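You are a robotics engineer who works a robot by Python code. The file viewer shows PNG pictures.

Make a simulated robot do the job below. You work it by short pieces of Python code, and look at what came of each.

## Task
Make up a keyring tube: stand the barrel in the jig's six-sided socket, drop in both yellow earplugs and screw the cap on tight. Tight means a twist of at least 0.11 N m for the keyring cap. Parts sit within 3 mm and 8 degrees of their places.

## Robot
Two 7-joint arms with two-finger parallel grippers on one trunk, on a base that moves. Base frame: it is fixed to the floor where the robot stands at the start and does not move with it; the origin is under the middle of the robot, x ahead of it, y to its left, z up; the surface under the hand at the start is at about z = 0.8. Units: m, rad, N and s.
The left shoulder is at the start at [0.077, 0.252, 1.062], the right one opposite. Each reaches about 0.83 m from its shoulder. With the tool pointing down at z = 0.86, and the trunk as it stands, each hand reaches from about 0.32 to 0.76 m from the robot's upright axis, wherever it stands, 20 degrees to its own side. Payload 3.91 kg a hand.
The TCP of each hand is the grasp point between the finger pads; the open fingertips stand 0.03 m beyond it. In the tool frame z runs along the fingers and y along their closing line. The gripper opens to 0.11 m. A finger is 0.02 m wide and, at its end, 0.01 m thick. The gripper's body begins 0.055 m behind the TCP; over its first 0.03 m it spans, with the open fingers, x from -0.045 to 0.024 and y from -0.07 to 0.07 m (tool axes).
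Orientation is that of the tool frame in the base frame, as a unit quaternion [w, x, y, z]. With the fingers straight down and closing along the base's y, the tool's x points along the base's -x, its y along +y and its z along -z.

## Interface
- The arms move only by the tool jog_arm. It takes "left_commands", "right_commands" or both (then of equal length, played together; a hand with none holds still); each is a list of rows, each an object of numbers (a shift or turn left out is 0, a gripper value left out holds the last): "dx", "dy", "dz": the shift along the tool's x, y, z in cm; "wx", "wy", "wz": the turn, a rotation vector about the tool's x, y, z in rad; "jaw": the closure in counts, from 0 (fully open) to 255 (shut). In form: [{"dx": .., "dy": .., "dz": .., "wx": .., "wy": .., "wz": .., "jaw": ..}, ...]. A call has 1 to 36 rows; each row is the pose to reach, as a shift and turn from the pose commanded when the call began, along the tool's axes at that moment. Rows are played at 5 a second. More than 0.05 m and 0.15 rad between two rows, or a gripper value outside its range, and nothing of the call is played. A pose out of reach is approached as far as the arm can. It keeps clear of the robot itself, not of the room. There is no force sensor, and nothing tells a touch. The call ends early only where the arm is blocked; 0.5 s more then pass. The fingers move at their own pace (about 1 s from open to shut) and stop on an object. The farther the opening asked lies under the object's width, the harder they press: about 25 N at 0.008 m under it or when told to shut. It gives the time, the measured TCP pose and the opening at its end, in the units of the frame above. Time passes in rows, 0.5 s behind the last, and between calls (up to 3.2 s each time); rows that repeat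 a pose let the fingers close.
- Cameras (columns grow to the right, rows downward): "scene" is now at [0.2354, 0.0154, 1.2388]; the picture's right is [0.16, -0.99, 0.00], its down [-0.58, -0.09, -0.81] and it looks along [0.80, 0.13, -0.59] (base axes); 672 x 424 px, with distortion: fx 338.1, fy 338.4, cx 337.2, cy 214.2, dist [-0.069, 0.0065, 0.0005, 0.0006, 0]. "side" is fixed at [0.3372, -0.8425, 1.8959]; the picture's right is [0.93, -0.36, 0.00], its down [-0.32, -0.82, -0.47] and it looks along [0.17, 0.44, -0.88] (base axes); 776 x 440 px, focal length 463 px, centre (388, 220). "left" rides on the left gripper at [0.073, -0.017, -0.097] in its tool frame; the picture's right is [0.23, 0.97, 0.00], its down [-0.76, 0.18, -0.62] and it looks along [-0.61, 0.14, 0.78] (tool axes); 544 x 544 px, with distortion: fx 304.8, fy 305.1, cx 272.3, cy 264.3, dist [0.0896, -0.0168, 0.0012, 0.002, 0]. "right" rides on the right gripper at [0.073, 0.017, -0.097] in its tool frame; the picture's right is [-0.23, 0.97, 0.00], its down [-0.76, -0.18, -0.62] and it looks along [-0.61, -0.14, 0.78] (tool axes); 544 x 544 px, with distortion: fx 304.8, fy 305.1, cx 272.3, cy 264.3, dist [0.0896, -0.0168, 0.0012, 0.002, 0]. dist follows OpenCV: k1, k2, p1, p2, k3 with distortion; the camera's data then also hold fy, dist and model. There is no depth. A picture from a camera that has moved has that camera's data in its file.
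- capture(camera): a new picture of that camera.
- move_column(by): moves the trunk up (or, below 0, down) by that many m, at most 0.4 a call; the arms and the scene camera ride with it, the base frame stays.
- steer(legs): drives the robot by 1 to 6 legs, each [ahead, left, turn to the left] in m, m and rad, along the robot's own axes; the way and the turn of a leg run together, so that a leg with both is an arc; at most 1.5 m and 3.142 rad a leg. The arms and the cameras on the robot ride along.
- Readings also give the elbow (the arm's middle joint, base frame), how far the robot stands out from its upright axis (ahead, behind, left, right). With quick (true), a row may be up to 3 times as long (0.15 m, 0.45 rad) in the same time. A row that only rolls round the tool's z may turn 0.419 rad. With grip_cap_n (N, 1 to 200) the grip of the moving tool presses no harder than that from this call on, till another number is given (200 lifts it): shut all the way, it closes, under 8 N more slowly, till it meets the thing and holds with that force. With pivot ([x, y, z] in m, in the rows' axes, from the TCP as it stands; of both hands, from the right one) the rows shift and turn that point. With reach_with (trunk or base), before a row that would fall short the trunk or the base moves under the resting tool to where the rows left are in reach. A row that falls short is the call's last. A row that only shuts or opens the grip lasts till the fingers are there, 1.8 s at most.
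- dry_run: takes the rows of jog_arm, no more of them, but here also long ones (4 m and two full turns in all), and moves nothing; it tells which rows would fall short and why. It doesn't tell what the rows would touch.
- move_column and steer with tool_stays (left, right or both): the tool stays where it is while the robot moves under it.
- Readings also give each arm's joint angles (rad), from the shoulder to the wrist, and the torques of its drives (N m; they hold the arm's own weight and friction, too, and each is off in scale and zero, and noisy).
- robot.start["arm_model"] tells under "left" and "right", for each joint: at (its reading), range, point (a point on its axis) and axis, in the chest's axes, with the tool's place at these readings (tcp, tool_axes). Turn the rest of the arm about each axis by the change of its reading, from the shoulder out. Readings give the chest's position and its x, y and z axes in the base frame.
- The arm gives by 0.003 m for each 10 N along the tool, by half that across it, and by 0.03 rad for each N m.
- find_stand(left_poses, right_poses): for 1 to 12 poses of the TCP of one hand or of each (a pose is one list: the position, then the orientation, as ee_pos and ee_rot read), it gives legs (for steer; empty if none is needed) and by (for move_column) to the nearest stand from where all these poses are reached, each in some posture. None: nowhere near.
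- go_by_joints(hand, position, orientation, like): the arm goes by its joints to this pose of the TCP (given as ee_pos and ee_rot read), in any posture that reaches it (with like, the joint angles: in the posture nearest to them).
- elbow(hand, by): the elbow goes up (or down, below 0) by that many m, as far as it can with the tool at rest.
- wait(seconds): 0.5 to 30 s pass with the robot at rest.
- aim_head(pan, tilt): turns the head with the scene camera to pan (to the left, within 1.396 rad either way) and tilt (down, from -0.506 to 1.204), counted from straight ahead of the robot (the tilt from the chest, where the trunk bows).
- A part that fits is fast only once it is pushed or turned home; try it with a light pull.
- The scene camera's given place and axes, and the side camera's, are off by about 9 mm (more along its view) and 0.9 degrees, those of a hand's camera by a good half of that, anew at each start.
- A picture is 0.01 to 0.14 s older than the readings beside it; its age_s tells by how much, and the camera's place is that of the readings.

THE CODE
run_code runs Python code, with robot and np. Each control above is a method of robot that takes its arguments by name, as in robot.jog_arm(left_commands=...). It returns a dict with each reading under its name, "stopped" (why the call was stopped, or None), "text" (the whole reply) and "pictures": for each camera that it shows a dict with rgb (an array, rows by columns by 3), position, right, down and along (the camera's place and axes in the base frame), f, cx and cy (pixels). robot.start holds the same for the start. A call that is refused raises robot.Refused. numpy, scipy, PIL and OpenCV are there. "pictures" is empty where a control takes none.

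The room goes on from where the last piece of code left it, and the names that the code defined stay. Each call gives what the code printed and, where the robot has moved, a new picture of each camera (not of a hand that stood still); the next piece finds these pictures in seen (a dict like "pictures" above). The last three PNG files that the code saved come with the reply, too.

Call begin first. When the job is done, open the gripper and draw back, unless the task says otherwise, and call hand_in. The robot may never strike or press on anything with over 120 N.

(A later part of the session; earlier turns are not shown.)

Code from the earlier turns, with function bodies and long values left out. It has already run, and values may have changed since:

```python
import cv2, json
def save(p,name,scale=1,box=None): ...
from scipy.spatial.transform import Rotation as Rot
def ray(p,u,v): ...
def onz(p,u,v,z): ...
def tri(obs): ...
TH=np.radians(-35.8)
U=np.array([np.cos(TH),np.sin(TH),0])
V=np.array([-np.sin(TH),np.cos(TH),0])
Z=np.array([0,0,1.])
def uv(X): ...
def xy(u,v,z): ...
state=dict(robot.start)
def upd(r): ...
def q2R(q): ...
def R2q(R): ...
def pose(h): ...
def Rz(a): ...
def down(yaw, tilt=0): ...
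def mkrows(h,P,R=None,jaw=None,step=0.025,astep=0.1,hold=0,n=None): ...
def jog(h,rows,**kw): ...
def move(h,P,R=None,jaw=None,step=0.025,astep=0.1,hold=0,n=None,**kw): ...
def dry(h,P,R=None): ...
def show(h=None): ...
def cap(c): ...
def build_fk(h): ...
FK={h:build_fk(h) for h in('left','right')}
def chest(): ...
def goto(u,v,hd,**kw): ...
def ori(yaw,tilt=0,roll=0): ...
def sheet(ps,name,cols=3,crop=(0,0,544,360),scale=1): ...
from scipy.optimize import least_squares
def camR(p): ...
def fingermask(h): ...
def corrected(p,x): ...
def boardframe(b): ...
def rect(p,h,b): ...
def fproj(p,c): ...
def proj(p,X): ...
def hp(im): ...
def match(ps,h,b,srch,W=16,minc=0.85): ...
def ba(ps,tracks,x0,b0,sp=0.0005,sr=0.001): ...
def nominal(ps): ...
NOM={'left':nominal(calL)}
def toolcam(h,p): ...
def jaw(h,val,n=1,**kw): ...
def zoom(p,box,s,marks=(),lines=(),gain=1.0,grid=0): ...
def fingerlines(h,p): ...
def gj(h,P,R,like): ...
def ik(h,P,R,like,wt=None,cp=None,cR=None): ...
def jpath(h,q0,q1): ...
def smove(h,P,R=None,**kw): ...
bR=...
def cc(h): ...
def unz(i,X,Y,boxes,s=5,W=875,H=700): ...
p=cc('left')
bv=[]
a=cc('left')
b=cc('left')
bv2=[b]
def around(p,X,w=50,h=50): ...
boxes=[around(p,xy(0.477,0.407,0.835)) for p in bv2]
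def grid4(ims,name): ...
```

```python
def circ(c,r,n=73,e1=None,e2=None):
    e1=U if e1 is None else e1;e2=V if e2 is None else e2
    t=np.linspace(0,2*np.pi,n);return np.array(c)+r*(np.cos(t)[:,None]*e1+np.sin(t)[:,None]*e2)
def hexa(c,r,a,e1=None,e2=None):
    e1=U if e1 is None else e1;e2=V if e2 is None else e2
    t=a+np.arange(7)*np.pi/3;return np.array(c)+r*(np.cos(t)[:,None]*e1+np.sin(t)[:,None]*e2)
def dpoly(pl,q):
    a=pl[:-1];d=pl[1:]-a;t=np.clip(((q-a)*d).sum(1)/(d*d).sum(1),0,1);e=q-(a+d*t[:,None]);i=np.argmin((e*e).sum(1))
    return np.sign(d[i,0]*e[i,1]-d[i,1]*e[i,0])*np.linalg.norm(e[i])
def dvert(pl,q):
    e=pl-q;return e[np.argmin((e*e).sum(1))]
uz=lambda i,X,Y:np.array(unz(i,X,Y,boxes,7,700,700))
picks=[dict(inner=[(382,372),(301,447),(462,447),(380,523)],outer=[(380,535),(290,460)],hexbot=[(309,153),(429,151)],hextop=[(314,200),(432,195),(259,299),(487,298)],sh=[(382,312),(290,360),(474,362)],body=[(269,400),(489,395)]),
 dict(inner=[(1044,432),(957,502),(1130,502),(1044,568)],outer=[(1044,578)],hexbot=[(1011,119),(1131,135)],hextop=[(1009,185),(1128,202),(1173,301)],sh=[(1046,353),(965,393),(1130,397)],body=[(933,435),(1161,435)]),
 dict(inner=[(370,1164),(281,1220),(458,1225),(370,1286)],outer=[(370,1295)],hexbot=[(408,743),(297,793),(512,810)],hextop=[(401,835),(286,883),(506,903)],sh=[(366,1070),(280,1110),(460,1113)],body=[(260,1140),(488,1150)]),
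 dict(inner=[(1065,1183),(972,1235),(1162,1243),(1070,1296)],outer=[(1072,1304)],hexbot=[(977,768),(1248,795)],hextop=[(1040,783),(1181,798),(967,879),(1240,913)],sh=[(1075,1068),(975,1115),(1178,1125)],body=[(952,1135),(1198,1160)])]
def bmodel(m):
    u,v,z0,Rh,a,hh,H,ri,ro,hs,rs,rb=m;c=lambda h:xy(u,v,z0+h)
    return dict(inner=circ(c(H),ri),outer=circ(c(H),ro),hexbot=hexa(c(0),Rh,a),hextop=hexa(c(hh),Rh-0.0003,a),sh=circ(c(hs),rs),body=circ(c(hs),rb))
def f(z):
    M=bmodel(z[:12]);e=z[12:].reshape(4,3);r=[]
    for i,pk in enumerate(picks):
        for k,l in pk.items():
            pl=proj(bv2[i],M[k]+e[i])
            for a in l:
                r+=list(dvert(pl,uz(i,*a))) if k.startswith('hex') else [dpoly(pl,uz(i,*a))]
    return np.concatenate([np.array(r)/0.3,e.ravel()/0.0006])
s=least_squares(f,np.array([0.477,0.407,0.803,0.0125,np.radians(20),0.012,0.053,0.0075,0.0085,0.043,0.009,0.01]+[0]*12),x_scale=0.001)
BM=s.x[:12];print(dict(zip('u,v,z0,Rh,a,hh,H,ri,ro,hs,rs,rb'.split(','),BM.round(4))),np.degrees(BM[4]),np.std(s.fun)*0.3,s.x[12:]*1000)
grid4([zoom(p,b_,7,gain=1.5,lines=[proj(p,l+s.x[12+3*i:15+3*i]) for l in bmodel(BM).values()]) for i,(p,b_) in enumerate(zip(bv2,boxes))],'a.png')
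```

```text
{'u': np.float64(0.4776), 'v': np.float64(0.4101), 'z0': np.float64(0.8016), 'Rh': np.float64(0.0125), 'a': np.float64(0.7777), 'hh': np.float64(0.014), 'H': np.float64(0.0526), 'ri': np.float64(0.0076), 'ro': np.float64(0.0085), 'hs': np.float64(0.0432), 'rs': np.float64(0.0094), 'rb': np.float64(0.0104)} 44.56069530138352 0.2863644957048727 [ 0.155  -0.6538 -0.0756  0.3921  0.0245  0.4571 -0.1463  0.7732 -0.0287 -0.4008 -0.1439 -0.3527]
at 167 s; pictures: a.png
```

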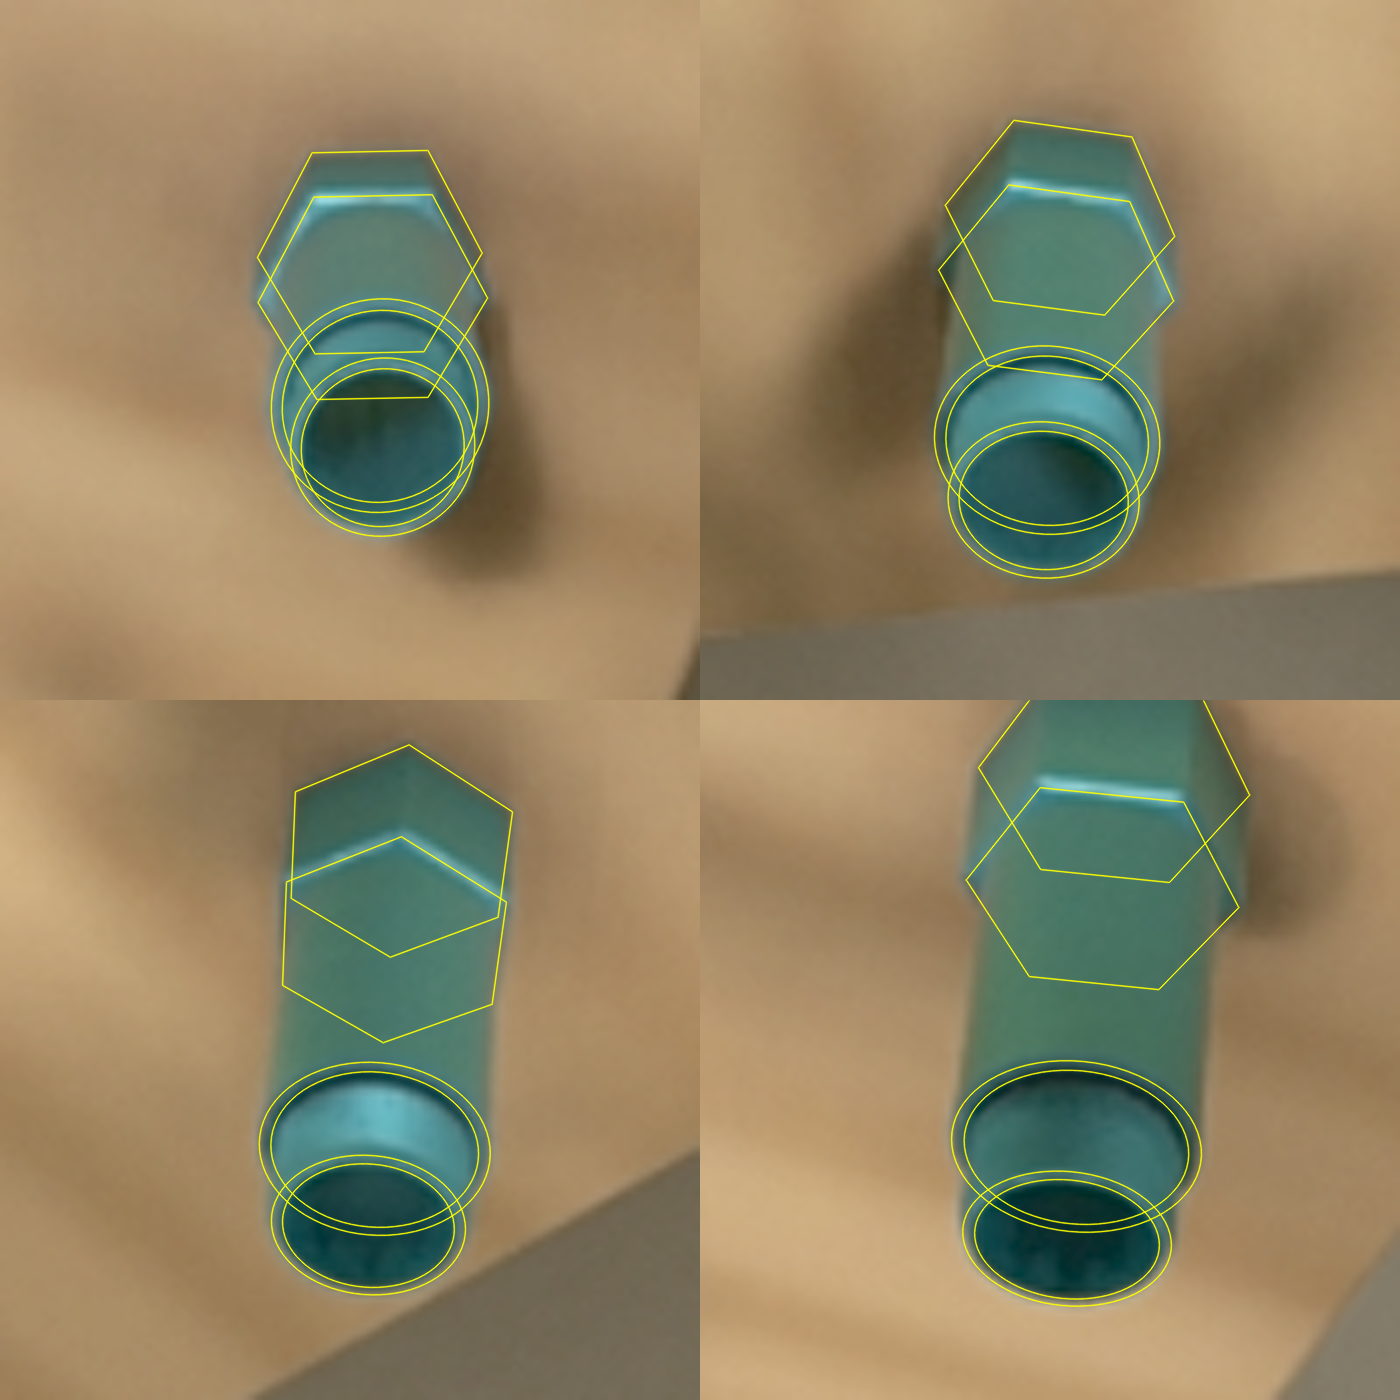

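```python
def jv_(op): return int(round(255*(1-op/0.11)))
def tpose(p):
    # tool pose implied by a corrected hand picture
    q=toolcam(p['h'],p);R=camR(p)@camR(q).T;return p['position']-R@q['position'],R
B0=xy(BM[0],BM[1],BM[2])
smove('left',B0+[0,0,0.115],ori(45),jaw=jv_(0.05),hold=2)
smove('left',B0+[0,0,0.095],ori(45),hold=2)
p=cc('left');show('left');print(uv(tpose(p)[0]))
bx=around(p,B0+[0,0,0.04],90,70)
save(zoom(p,bx,6,gain=1.5,lines=[proj(p,l) for l in bmodel(BM).values()]+fingerlines('left',p),grid=20),'a.png')
```

```text
left uv [0.4767 0.411  0.8946] yaw_t 45.0 z-axis [ 0.0015  0.0013 -1.    ] open 0.0505 elbow uv [0.1897 0.4788 1.1797] q [1.686, 1.491, -1.658, 1.808, -1.67, 1.264, -2.018]
base uv [ 0.0913 -0.0997] head_t -0.2 chest [ 0.1159 -0.1015  1.2039] t 169.8
[0.4753 0.4115 0.895 ]
at 170 s; pictures: scene, left, side, a.png
```

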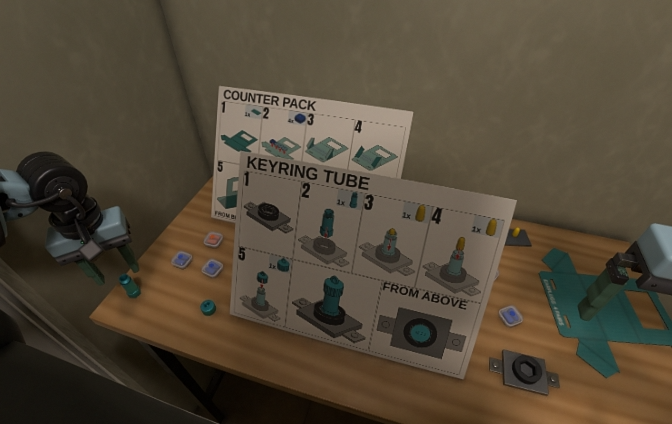

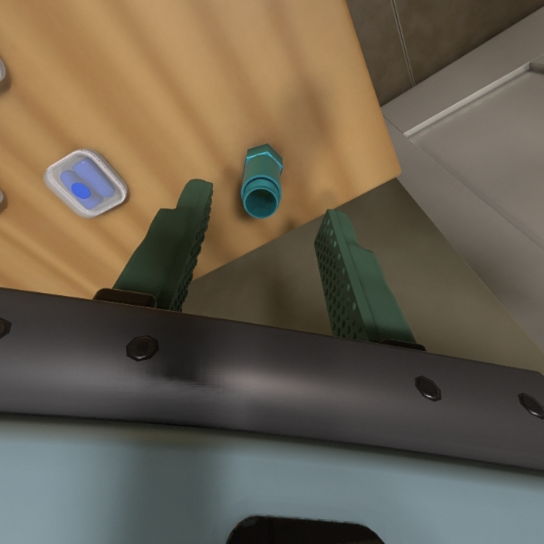

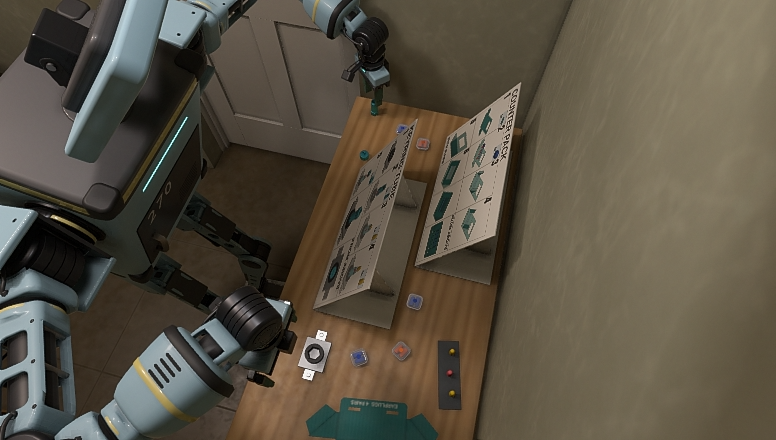

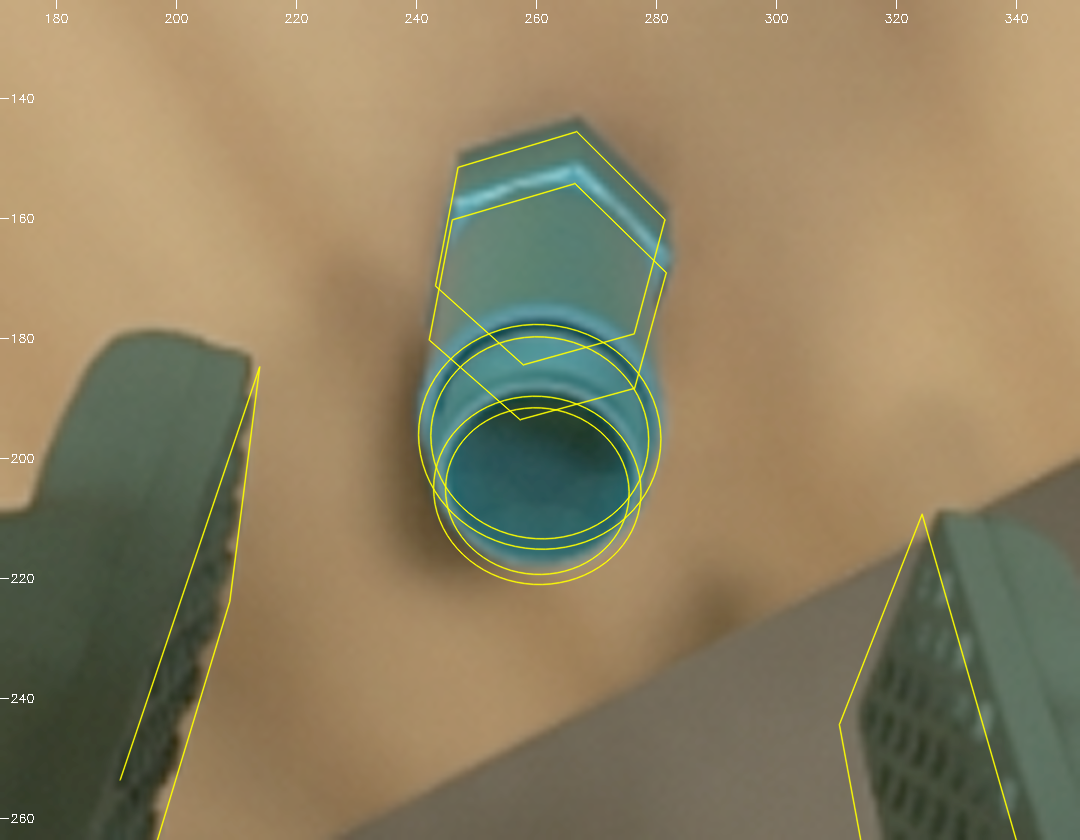

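```python
from scipy.spatial import ConvexHull
from scipy.ndimage import map_coordinates
def sdhull(P2,Q):
    Hh=P2[ConvexHull(P2).vertices];a=Hh;d=np.roll(Hh,-1,0)-a
    t=np.clip(np.einsum('qkj,kj->qk',Q[:,None]-a,d)/(d*d).sum(1),0,1)
    e=Q[:,None]-(a+d*t[...,None]);dist=np.linalg.norm(e,axis=2).min(1)
    ins=((d[:,0]*(Q[:,None,1]-a[:,1])-d[:,1]*(Q[:,None,0]-a[:,0]))>=0).all(1)
    return np.where(ins,-dist,dist)
def sdmodel(p,parts,Q): return np.min([sdhull(proj(p,P),Q) for P in parts],0)
def teal(rgb):
    a=rgb.astype(np.float32);return ((a[...,1]+a[...,2])/2-a[...,0])/(a.sum(2)/3+10)
def yellow(rgb):
    a=rgb.astype(np.float32);return ((a[...,0]+a[...,1])/2-a[...,2])/(a.sum(2)/3+10)
def outline(p,parts,step=1.5):
    pts=[];nr=[];P2=[proj(p,P) for P in parts]
    for k,A in enumerate(P2):
        Hh=A[ConvexHull(A).vertices];Hh=np.vstack([Hh,Hh[:1]]);L=np.r_[0,np.cumsum(np.linalg.norm(np.diff(Hh,axis=0),axis=1))]
        s=np.arange(0,L[-1],step);g=lambda s:np.stack([np.interp(s%L[-1],L,Hh[:,0]),np.interp(s%L[-1],L,Hh[:,1])],1)
        Q=g(s);T=g(s+0.7)-g(s-0.7);N=np.stack([T[:,1],-T[:,0]],1);N/=np.linalg.norm(N,axis=1)[:,None]
        ok=np.ones(len(Q),bool)
        for j,Bq in enumerate(P2):
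            if j!=k: ok&=sdhull(Bq,Q)>0.3
        pts.append(Q[ok]);nr.append(N[ok])
    return np.vstack(pts),np.vstack(nr)
def snap(F,Q,N,rng,thr):
    t=np.arange(-rng,rng+0.01,0.25);X=Q[:,None]+N[:,None]*t[:,None]
    Fs=cv2.GaussianBlur(F,(0,0),0.7)
    pr=map_coordinates(Fs,[X[...,1],X[...,0]],order=3,mode='nearest');g=-np.gradient(pr,0.25,axis=1)
    i=g.argmax(1);ok=(g.max(1)>thr)&(i>0)&(i<len(t)-1)
    return (Q+N*t[i][:,None])[ok]
def fingerparts(op):
    o=op/2;out=[]
    for s in(1,-1):
        out.append(np.array([[x,s*(o+y),z] for x in(-0.011,0.011) for y,z in((0,0.0305),(0.012,0.0305),(0.012,0.012),(0,-0.055))]))
        out.append(np.array([[x,s*(o+y),z] for x in(-0.012,0.012) for y,z in((0,0.013),(0.017,0.013),(0.024,-0.055),(0,-0.055))]))
    return out
def fit_sil(p,partsfn,z0,sig,feat=teal,thr=0.04,rngs=(7,3,2),excl=None,prior=None,fingers=True):
    z=np.array(z0,float);F=feat(p['rgb']);prior=np.array(z0,float) if prior is None else np.array(prior,float)
    for rng in rngs:
        Q,N=outline(p,partsfn(z))
        if fingers and 'h' in p:
            tq=toolcam(p['h'],p);ok=sdmodel(tq,fingerparts(p['open']),Q)>2.5;Q,N=Q[ok],N[ok]
        if excl is not None: ok=excl(Q);Q,N=Q[ok],N[ok]
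        E=snap(F,Q,N,rng,thr)
        def f(z):
            r=sdmodel(p,partsfn(z),E)/0.4;r=np.sign(r)*np.sqrt(2*np.log1p(r*r/2))
            return np.concatenate([r*0.5,(z-prior)/sig])
        s=least_squares(f,z,x_scale=np.minimum(sig,0.001),diff_step=None);z=s.x
    sd=np.sqrt(np.diag(np.linalg.inv(s.jac.T@s.jac)))
    return z,sd,E,np.median(np.abs(sdmodel(p,partsfn(z),E)))
EX,EY,EZ=np.eye(3)
BD=dict(Rh=0.0125,hh=0.014,H=0.0526,ro=0.0086,hs=0.0432,rb=0.0104)
def barrel_local(D=BD):
    c=lambda h:np.array([0,0,h])
    return [np.vstack([hexa(c(0),D['Rh'],0,EX,EY),hexa(c(D['hh']),D['Rh'],0,EX,EY)]),np.vstack([circ(c(D['hh']),D['rb'],49,EX,EY),circ(c(D['hs']),D['rb'],49,EX,EY)]),np.vstack([circ(c(D['hs']),D['ro'],49,EX,EY),circ(c(D['H']),D['ro'],49,EX,EY)])]
def barrel_world(z,D=BD):
    R=Rz(TH)@Rot.from_rotvec([z[4],z[5],0]).as_matrix()@Rz(z[3]);return [xy(*z[:3])+P@R.T for P in barrel_local(D)]
def drawfit(p,parts,E,X,w=60,h=60,s=6,gain=1.5,extra=()):
    ls=[]
    for P in parts:
        A=proj(p,P);Hh=A[ConvexHull(A).vertices];ls.append(np.vstack([Hh,Hh[:1]]))
    return zoom(p,around(p,X,w,h),s,marks=E,lines=ls+list(extra),gain=gain,grid=20)
sigB=np.array([0.005,0.005,0.0007,0.1,1e-4,1e-4])
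ims=[]
for q in bv2[1:]+[p]:
    z,sd,E,res=fit_sil(q,barrel_world,[BM[0],BM[1],BM[2],BM[4],0,0],sigB);print(z[:3],np.degrees(z[3]),sd[:4]*1000,len(E),res)
    ims.append(drawfit(q,barrel_world(z),E,B0+[0,0,0.03],55,55))
grid4(ims,'a.png')
tp,tR=tpose(p);print('barrel foot in tool',tR.T@(xy(*z[:3])-tp))
```

```text
[0.478  0.4114 0.8004] 44.52709964235785 [ 0.1065  0.3401  0.5388 32.7553] 106 0.2934669141382912
[0.4782 0.4117 0.7993] 43.749115781680494 [ 0.2755  0.2814  0.4702 24.4521] 122 0.40806134911241543
[0.4795 0.4102 0.7987] 44.517031763925566 [ 0.33    0.1024  0.35   22.2069] 149 0.256889383088265
[0.477  0.4091 0.8009] 42.931027363426374 [ 0.1256  0.171   0.4389 18.6615] 129 0.2722498276875206
barrel foot in tool [ 0.0004 -0.0031  0.0941]
at 170 s; pictures: a.png
```

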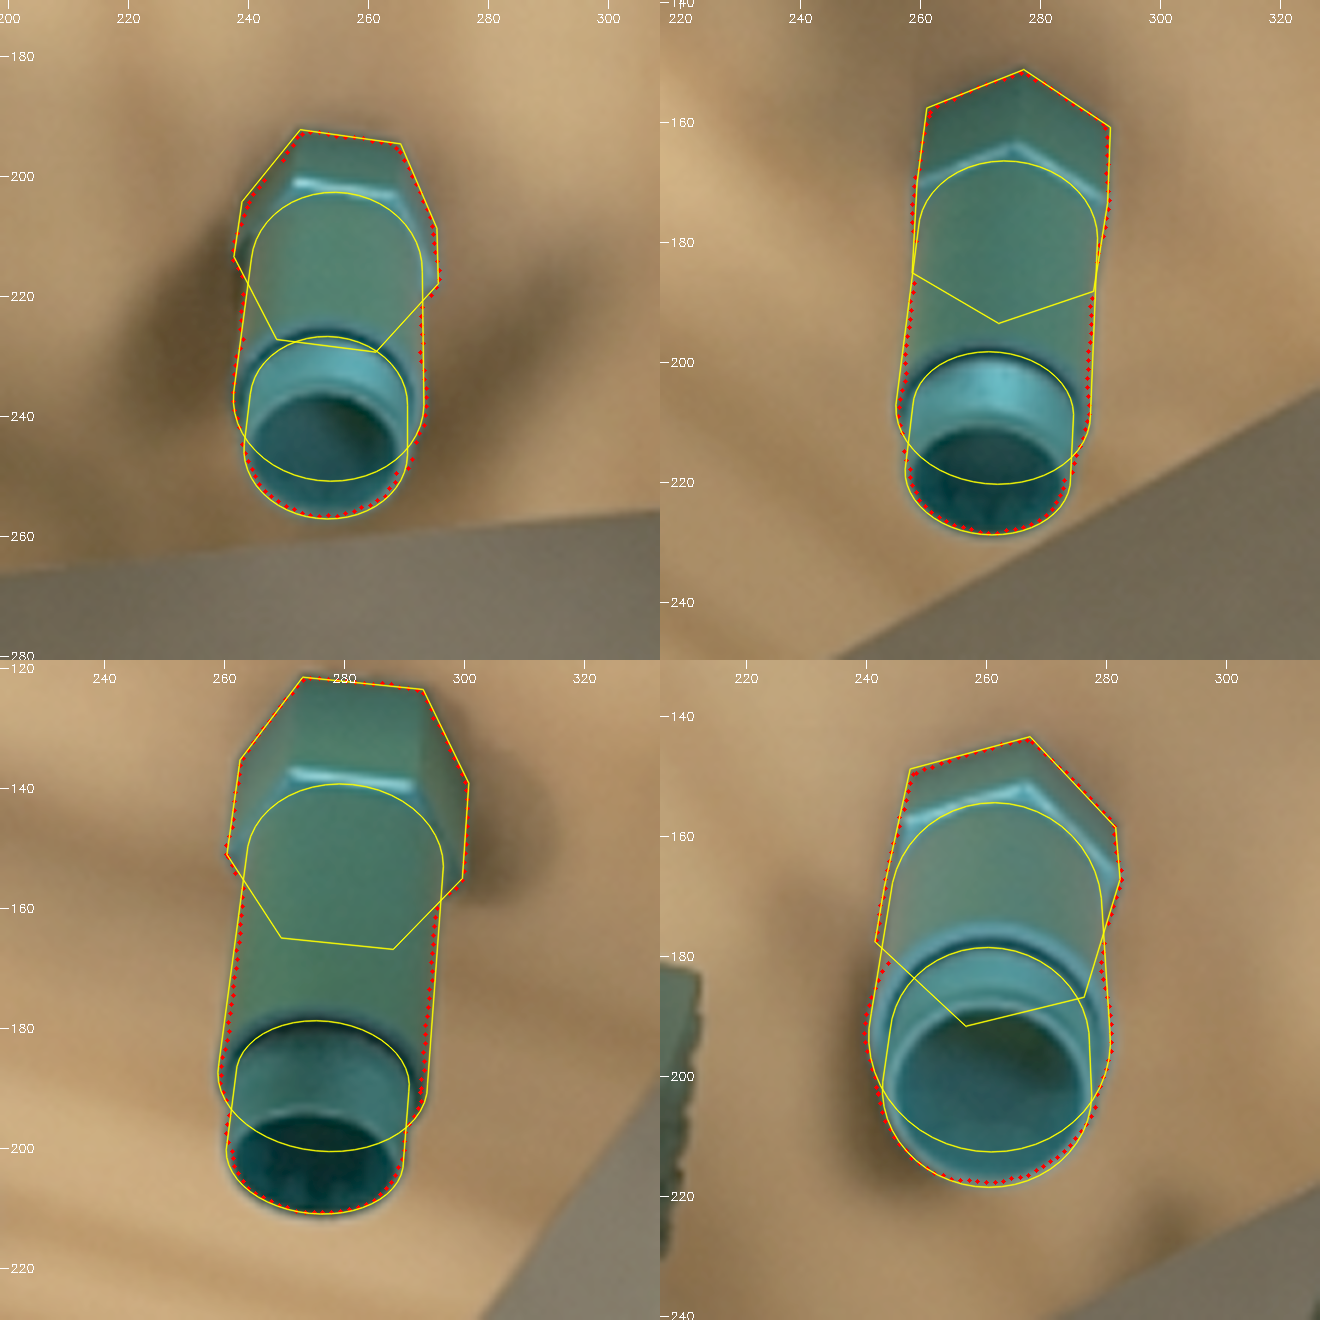

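```python
def rel(h,d=(0,0,0),w=(0,0,0),n=None,hold=1,jaw=None,step=0.01,**kw):
    # shift (m) and turn (rad) in the tool's own axes from the commanded pose
    d=np.array(d,float);w=np.array(w,float)
    if n is None: n=max(1,int(np.ceil(max(np.linalg.norm(d)/step,np.linalg.norm(w)/0.1))))
    rows=[]
    for i in list(range(1,n+1))+[n]*hold:
        s=i/n;row=dict(dx=d[0]*s*100,dy=d[1]*s*100,dz=d[2]*s*100,wx=w[0]*s,wy=w[1]*s,wz=w[2]*s);row={k:float(v) for k,v in row.items()}
        if jaw is not None: row['jaw']=jaw
        rows.append(row)
    return jog(h,rows,**kw)
sigB=np.array([0.005,0.005,0.0002,0.1,1e-4,1e-4])
rel('left',(0,-0.003,0))
rel('left',(0,0,0.043),hold=2)
p=cc('left');show('left')
z,sd,E,res=fit_sil(p,barrel_world,[BM[0],BM[1],BM[2],BM[4],0,0],sigB);print(z[:3],np.degrees(z[3]),sd[:4]*1000,len(E),res)
tp,tR=tpose(p);print('barrel foot in tool',tR.T@(xy(*z[:3])-tp))
save(drawfit(p,barrel_world(z),E,B0+[0,0,0.03],100,75,extra=fingerlines('left',p)),'a.png')
```

```text
left uv [0.4791 0.4084 0.8538] yaw_t 45.0 z-axis [ 0.0015  0.0013 -1.    ] open 0.0505 elbow uv [0.2049 0.4748 1.1726] q [1.607, 1.44, -1.689, 1.758, -1.7, 1.159, -2.005]
base uv [ 0.0913 -0.0997] head_t -0.2 chest [ 0.1161 -0.1015  1.2039] t 171.7
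[0.4776 0.4102 0.8015] 43.72801454892389 [ 0.0699  0.1003  0.1566 14.5615] 167 0.24972624006598845
barrel foot in tool [-0.0003  0.0008  0.0536]
at 172 s; pictures: scene, left, side, a.png
```

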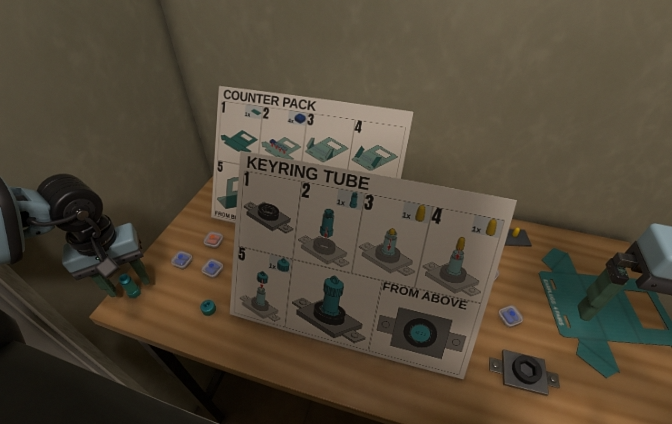

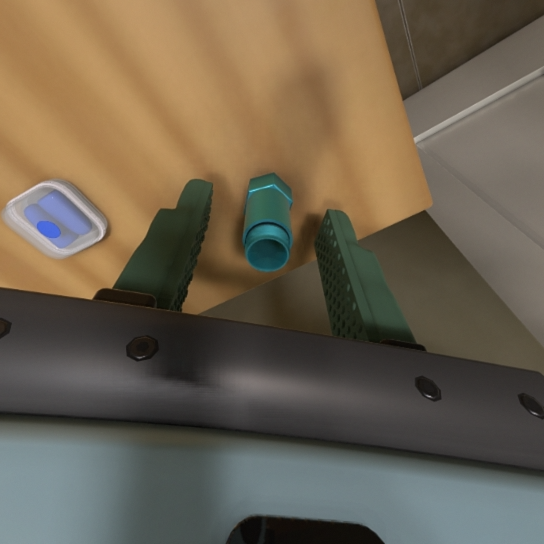

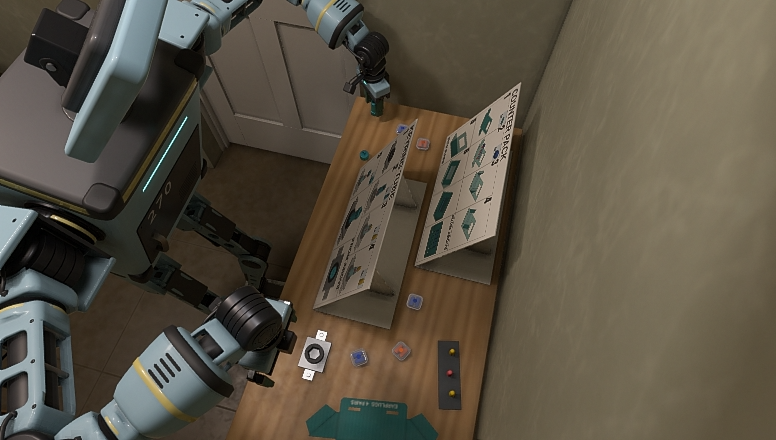

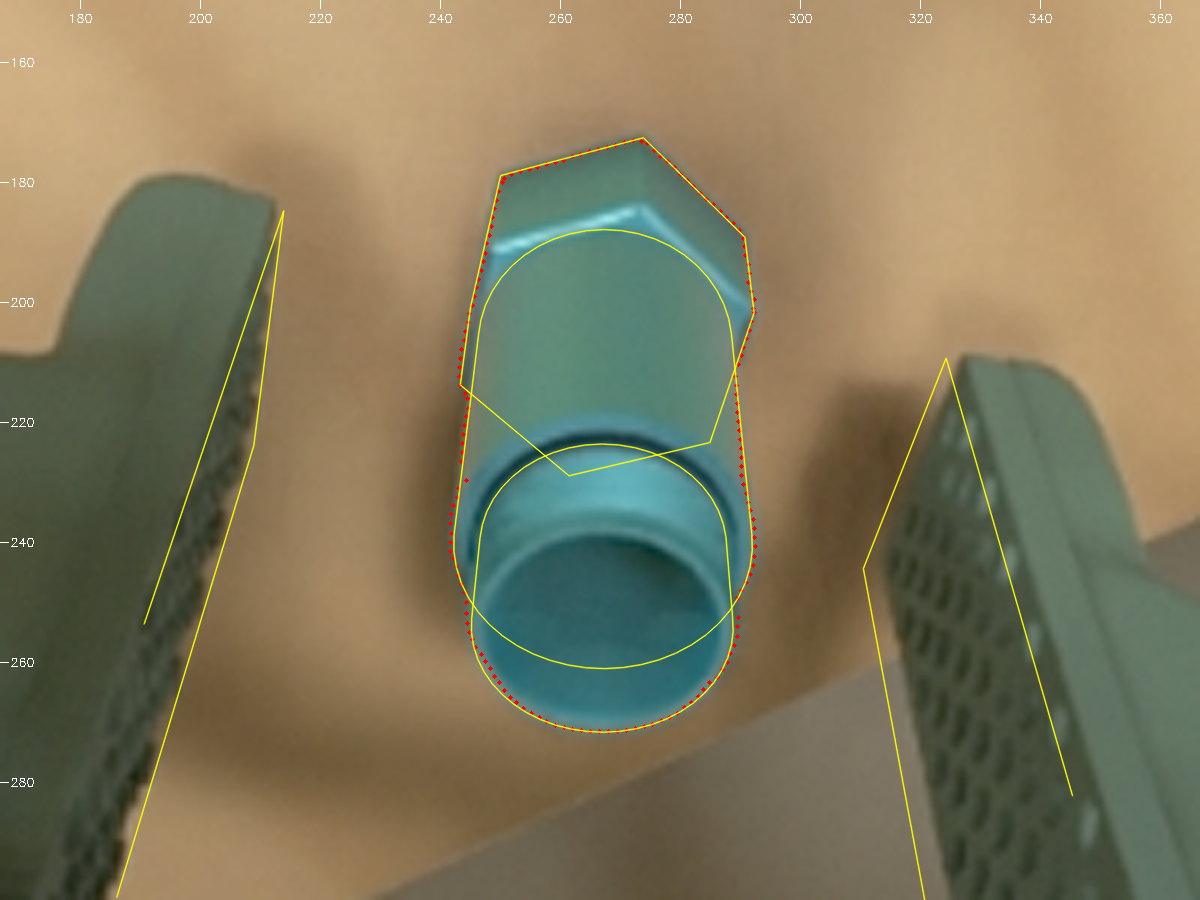

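```python
rel('left',(0,0.0004,0.003),jaw=jv_(0.030),hold=3)
pa=cc('left')
jog('left',[dict(jaw=255)]*8,grip_cap_n=6);print(state['left_opening'])
jog('left',[dict(jaw=255)]*4,grip_cap_n=22);print(state['left_opening'])
pb=cc('left')
rel('left',(0,0,-0.05),hold=2);show('left')
pc=cc('left')
save(np.hstack([zoom(q,(200,150,340,300),4,gain=1.5,grid=20) for q in(pa,pb,pc)]),'a.png')
```

```text
0.0204
0.0199
left uv [0.4758 0.4082 0.9022] yaw_t 45.0 z-axis [ 0.0015  0.0013 -1.    ] open 0.0199 elbow uv [0.1889 0.4821 1.1811] q [1.66, 1.494, -1.616, 1.824, -1.67, 1.281, -2.009]
base uv [ 0.0913 -0.0997] head_t -0.2 chest [ 0.1161 -0.1013  1.2039] t 177.6
at 178 s; pictures: scene, left, side, a.png
```

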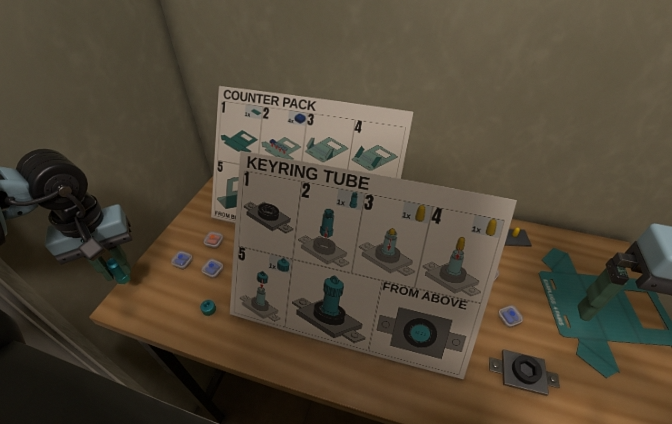

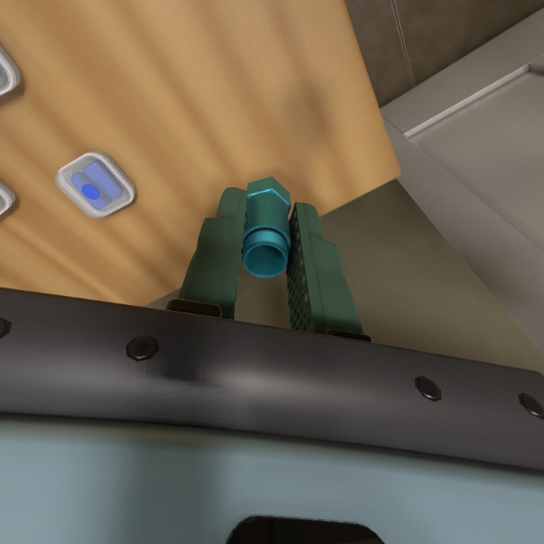

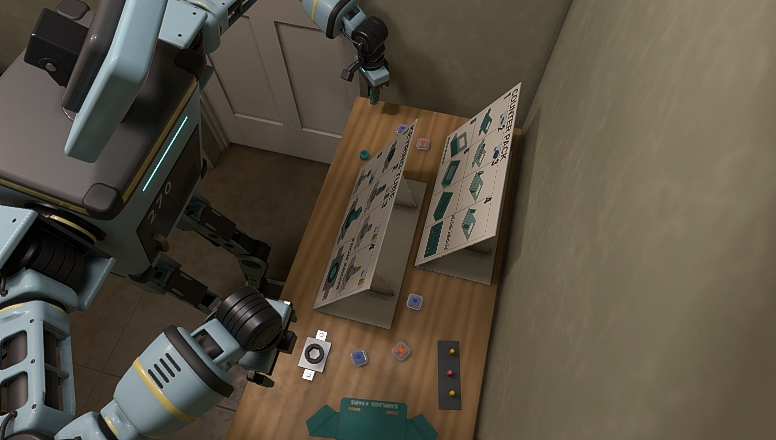

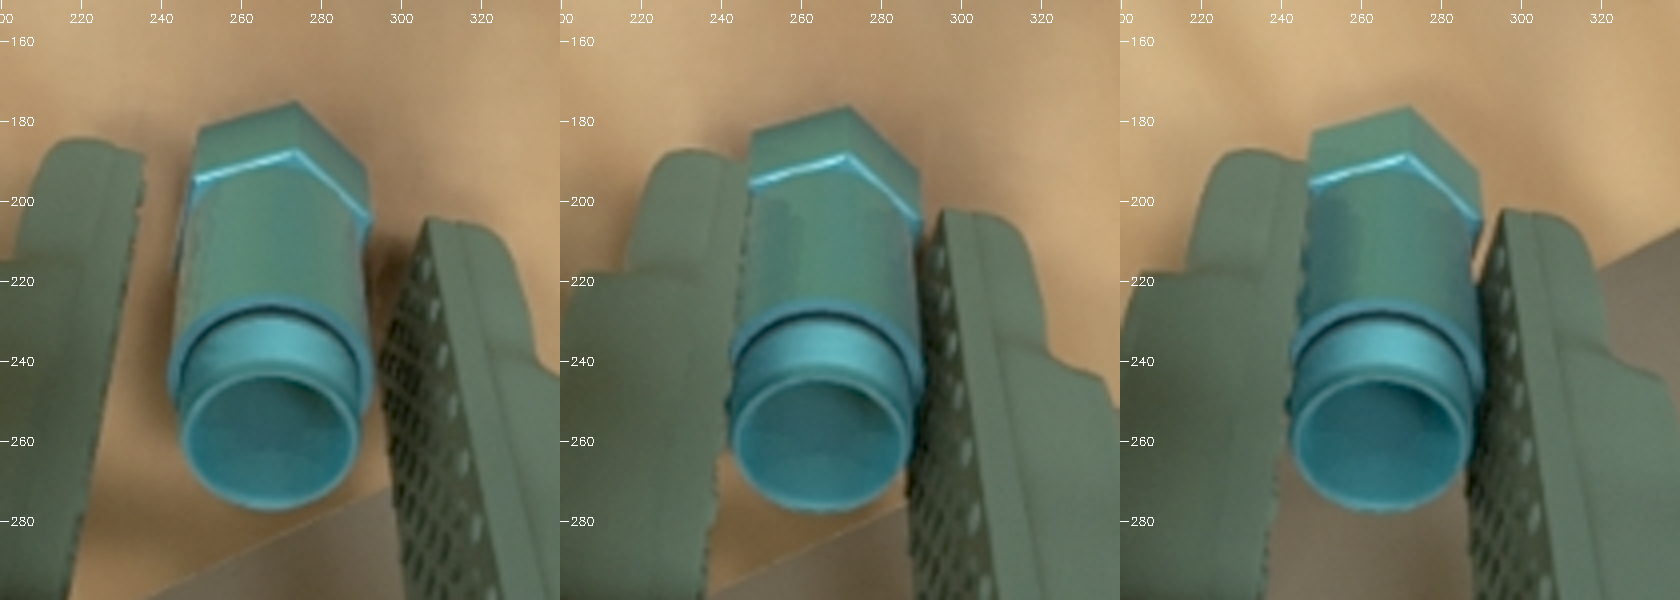

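```python
RF=np.diag([1.,-1,-1])
def barrel_tool(z,D=BD):
    R=Rot.from_rotvec([z[4],z[5],0]).as_matrix()@RF@Rz(z[3]);return [z[:3]+P@R.T for P in barrel_local(D)]
def tcam(p):
    q=toolcam(p['h'],p);return q
def fitheld(p,z0):
    q=tcam(p)
    return fit_sil(q,barrel_tool,z0,np.array([0.003,0.003,0.0003,0.1,0.003,0.005]))
for q in(pa,pb,pc):
    zh,sd,E,res=fitheld(q,[0,0,0.0506,0,0,0]);print(zh[:3]*1000,np.degrees(zh[3:]),len(E),res)
save(drawfit(tcam(pc),barrel_tool(zh),E,[0,0,0.025],70,70),'a.png')
smove('left',xy(0.46,0.38,1.0),ori(45))
smove('left',xy(0.45,0.15,1.0),ori(15));show('left')
goto(0.09,-0.25,-5);show()
upd(robot.aim_head(pan=0.0,tilt=0.85));
```

```text
[-0.3433  0.9758 50.2544] [-1.388   0.0646  0.0411] 156 0.2553798171013696
[-1.1521  0.2837 50.5239] [-0.4365  0.1273  0.0923] 69 0.22923767879036946
[-1.2025  0.2355 50.5858] [-0.4413  0.091   0.0349] 69 0.17764747772119846
left uv [0.4522 0.1488 1.001 ] yaw_t 15.1 z-axis [ 0.0008 -0.0063 -1.    ] open 0.0199 elbow uv [0.3198 0.4284 1.1832] q [1.841, 1.079, -1.503, 2.3, -1.595, 1.59, -1.655]
base uv [ 0.0913 -0.0997] head_t -0.2 chest [ 0.1161 -0.1015  1.2041] t 181.6
left uv [ 0.4728 -0.0318  1.0013] yaw_t 10.1 z-axis [-0.0037 -0.0016 -1.    ] open 0.0199 elbow uv [0.3667 0.2577 1.1851] q [1.843, 1.075, -1.503, 2.299, -1.595, 1.595, -1.651]
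right uv [ 0.492  -0.5423  1.0507] yaw_t -4.7 z-axis [-0.0019 -0.0005 -1.    ] open 0.1098 elbow uv [ 0.295  -0.7783  1.2424] q [2.173, 0.965, -1.74, 2.046, -1.424, 1.543, -2.086]
base uv [ 0.0883 -0.252 ] head_t -5.0 chest [ 0.1151 -0.2542  1.2026] t 183.9
at 185 s; pictures: scene, right, left, side, a.png
```

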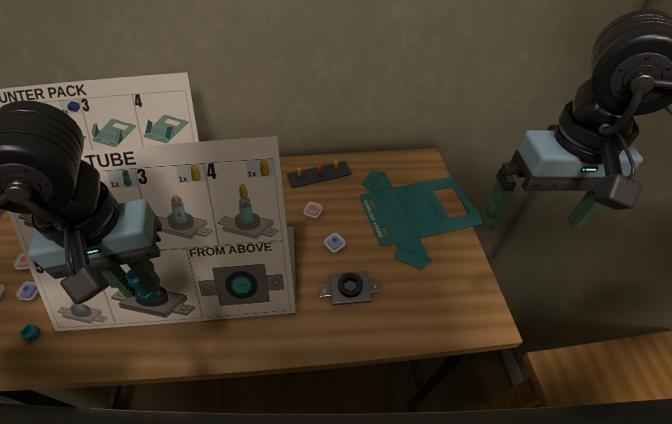

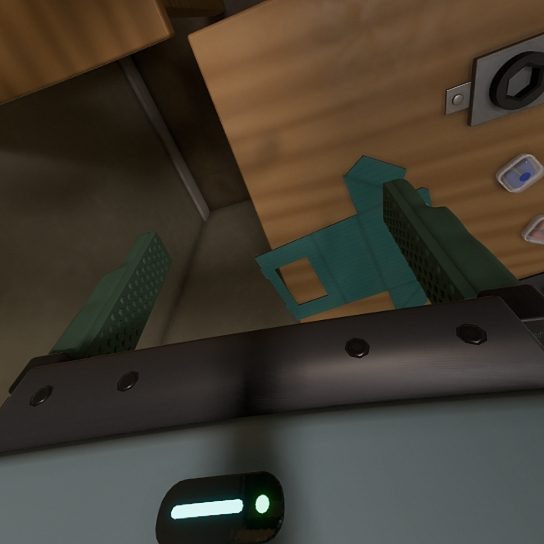

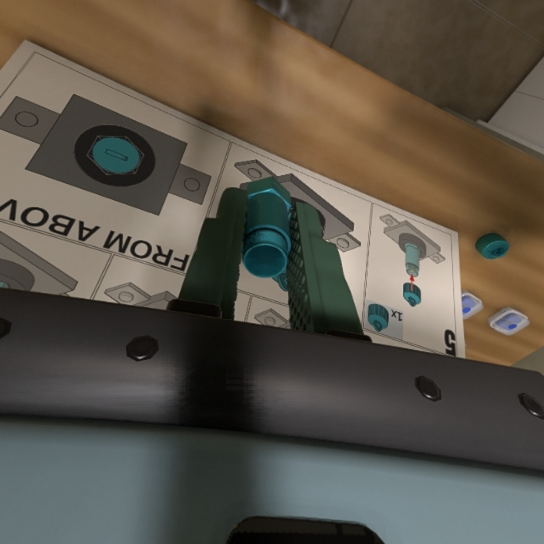

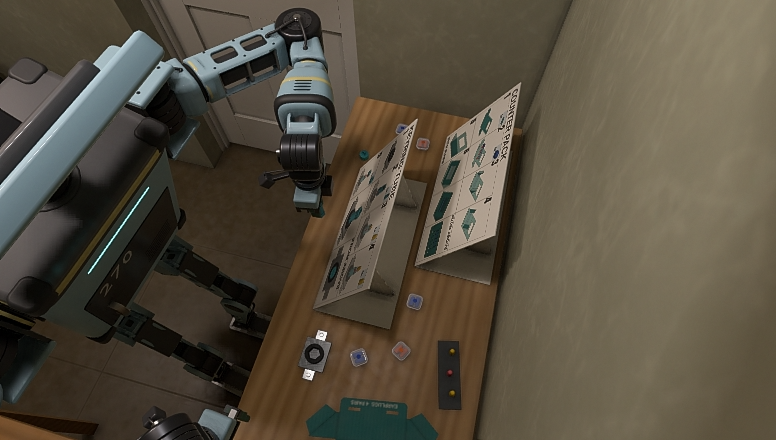

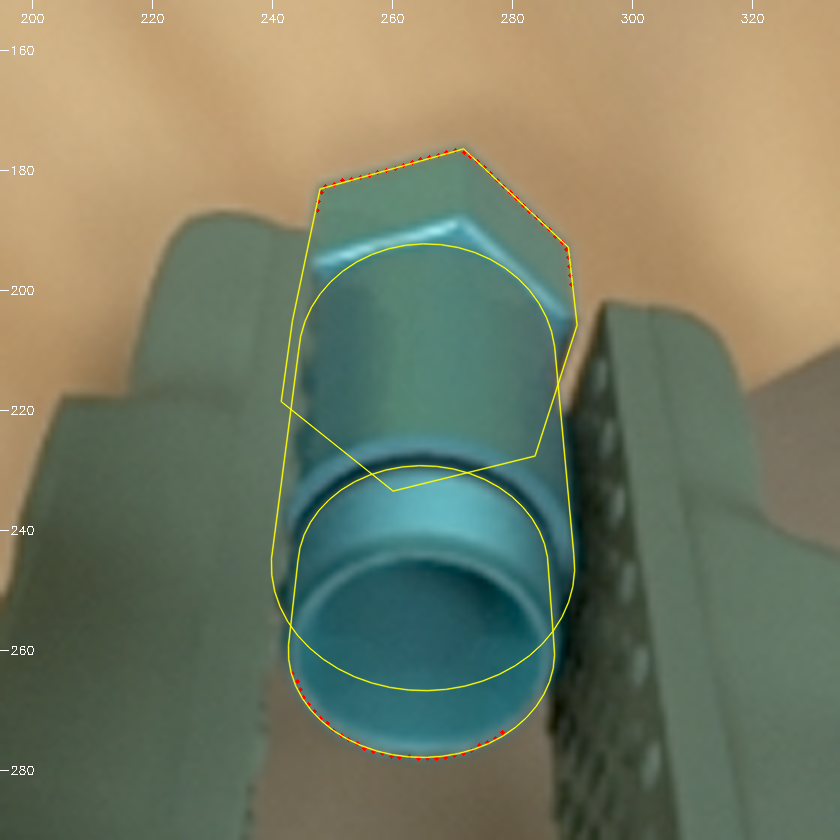

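```python
O_,Rb_=boardframe(bR)
bs,bt=np.meshgrid(np.linspace(-0.21,0.215,40),np.linspace(-0.02,0.305,30))
BOARD=(O_+bs[...,None]*Rb_[:,0]+bt[...,None]*Rb_[:,1]).reshape(-1,3);print(uv(BOARD[0]),uv(BOARD[-1]))
def clear(h,q=None):
    cp,cR=chest();P,R,js=FK[h](state[h+'_joint angles'] if q is None else q);js=cp+js@cR.T;P=cp+cR@P;R=cR@R
    def seg(a,b):
        d=b-a;t=np.clip((BOARD-a)@d/(d@d),0,1);return np.linalg.norm(BOARD-(a+t[:,None]*d),axis=1).min()
    cam=P+R@NOM[h][0]
    return dict(fore=round(seg(js[3],js[5])-0.07,3),hand=round(seg(js[5],P-0.055*R[:,2])-0.085,3),cam=round(seg(cam,cam+1e-4)-0.03,3))
J0=xy(0.5346,-0.3159,0.811)
smove('left',xy(0.46,-0.26,0.99),ori(0));show('left');print(clear('left'))
q=ik('left',J0+[0,0,0.05],ori(0),state['left_joint angles']);print(q,clear('left',q[0]))
smove('left',xy(0.50,-0.316,0.93),ori(0),hold=2);show('left');print(clear('left'))
p=cc('left');save(zoom(p,(170,120,380,300),5,gain=1.5,grid=20),'a.png')
```

```text
[0.4899 0.2099 0.8014] [ 0.654 -0.215  1.082]
left uv [ 0.4582 -0.2587  0.9875] yaw_t 0.1 z-axis [ 0.0057  0.0018 -1.    ] open 0.0199 elbow uv [0.484  0.0459 1.1694] q [1.824, 0.33, -1.534, 2.002, -1.653, 1.616, -1.384]
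base uv [ 0.0882 -0.2521] head_t -5.0 chest [ 0.1148 -0.2517  1.2045] t 187.7
{'fore': np.float64(0.118), 'hand': np.float64(0.072), 'cam': np.float64(0.214)}
(array([ 1.6549,  0.1302, -1.679 ,  1.4832, -1.8224,  1.4103, -1.6636]), np.float64(1.9626028221577762e-05), array([ 0.4776, -0.0178,  1.1074])) {'fore': np.float64(0.041), 'hand': np.float64(0.018), 'cam': np.float64(0.128)}
left uv [ 0.4987 -0.3181  0.9326] yaw_t 0.2 z-axis [-0.0019 -0.0006 -1.    ] open 0.0199 elbow uv [ 0.4844 -0.0103  1.1389] q [1.745, 0.157, -1.6, 1.679, -1.745, 1.532, -1.524]
base uv [ 0.0882 -0.2521] head_t -5.0 chest [ 0.1147 -0.2519  1.2045] t 189.1
{'fore': np.float64(0.09), 'hand': np.float64(0.049), 'cam': np.float64(0.179)}
at 189 s; pictures: scene, left, side, a.png
```

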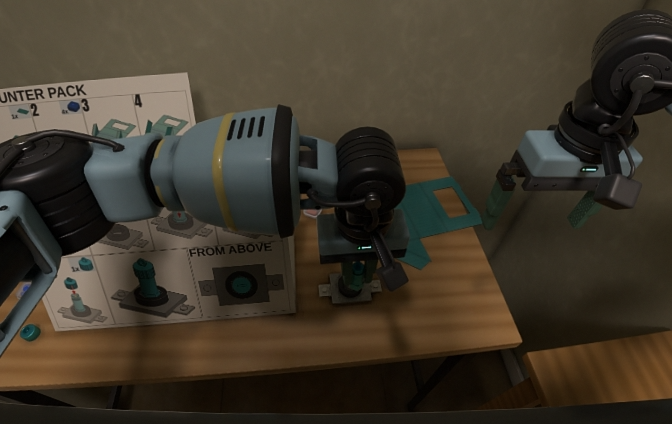

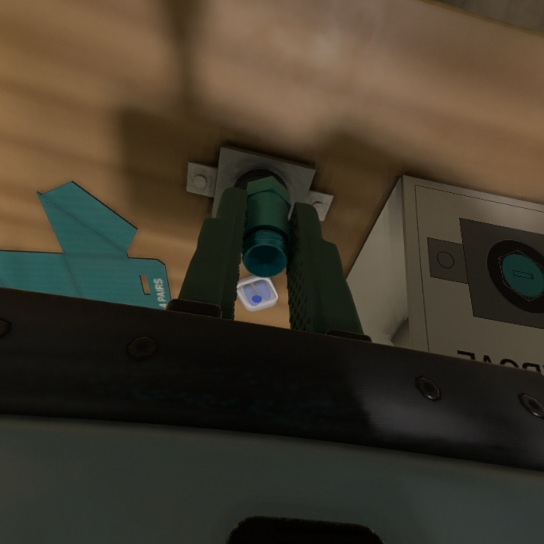

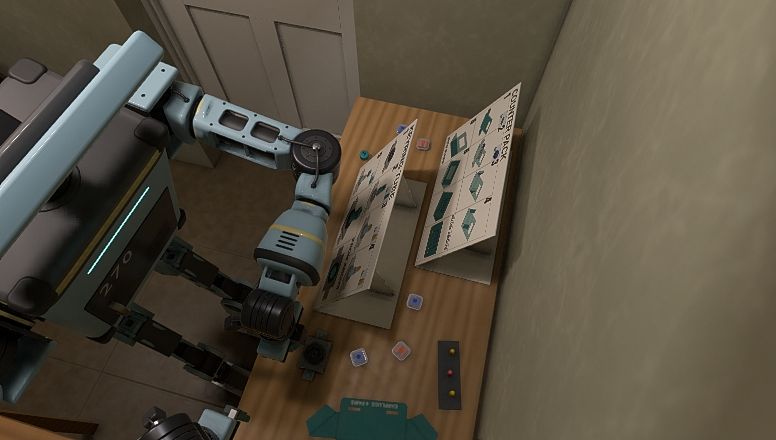

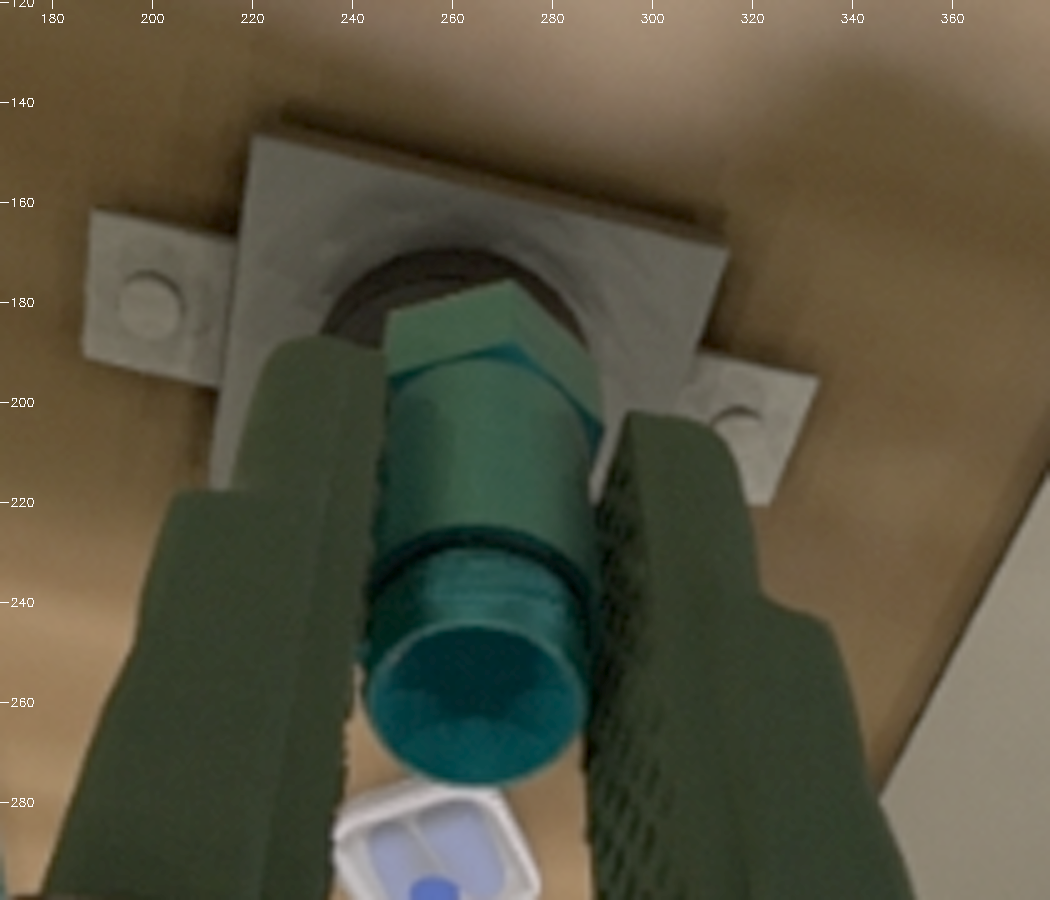

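```python
upd(robot.elbow(hand='left',by=0.05));show('left')
smove('left',J0+[0,0,0.095],ori(0.5),hold=2)
smove('left',J0+[0,0,0.077],ori(0.5),hold=2);show('left');print(clear('left'))
p=cc('left')
def jiglines(z):
    u,v,z0,a=z[:4];e1=Rz(a)@U;e2=Rz(a)@V;c=xy(u,v,z0)
    rc=np.array([c+i*0.0294*e1+j*0.0343*e2 for i,j in((-1,-1),(-1,1),(1,1),(1,-1),(-1,-1))])
    return dict(plate=rc,ring=circ(c+0.0115*Z,0.0205),ringb=circ(c,0.0205),hexo=hexa(c+0.0115*Z,0.0157,a),hexi=hexa(c+0.009*Z,0.0135,a))
JZ=np.array([0.5346,-0.3159,0.811,0])
save(zoom(p,(170,80,380,290),5,gain=1.5,grid=20),'a.png')
save(zoom(p,(170,80,380,290),5,gain=1.5,grid=20,lines=[proj(p,l) for l in jiglines(JZ).values()]),'b.png')
```

```text
left uv [ 0.4985 -0.318   0.9323] yaw_t 0.2 z-axis [-0.0044  0.0007 -1.    ] open 0.0199 elbow uv [ 0.4908 -0.0169  1.1952] q [1.929, 0.133, -1.808, 1.679, -1.583, 1.335, -1.504]
base uv [ 0.0882 -0.2521] head_t -5.0 chest [ 0.1145 -0.2521  1.2048] t 190.0
left uv [ 0.533  -0.3168  0.8875] yaw_t 0.5 z-axis [ 0.005  -0.0026 -1.    ] open 0.0199 elbow uv [ 0.4876 -0.0206  1.1653] q [1.848, 0.119, -1.848, 1.532, -1.639, 1.281, -1.607]
base uv [ 0.0882 -0.2521] head_t -5.0 chest [ 0.1146 -0.2521  1.2049] t 191.5
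{'fore': np.float64(0.056), 'hand': np.float64(0.02), 'cam': np.float64(0.137)}
at 192 s; pictures: scene, left, side, a.png, b.png
```

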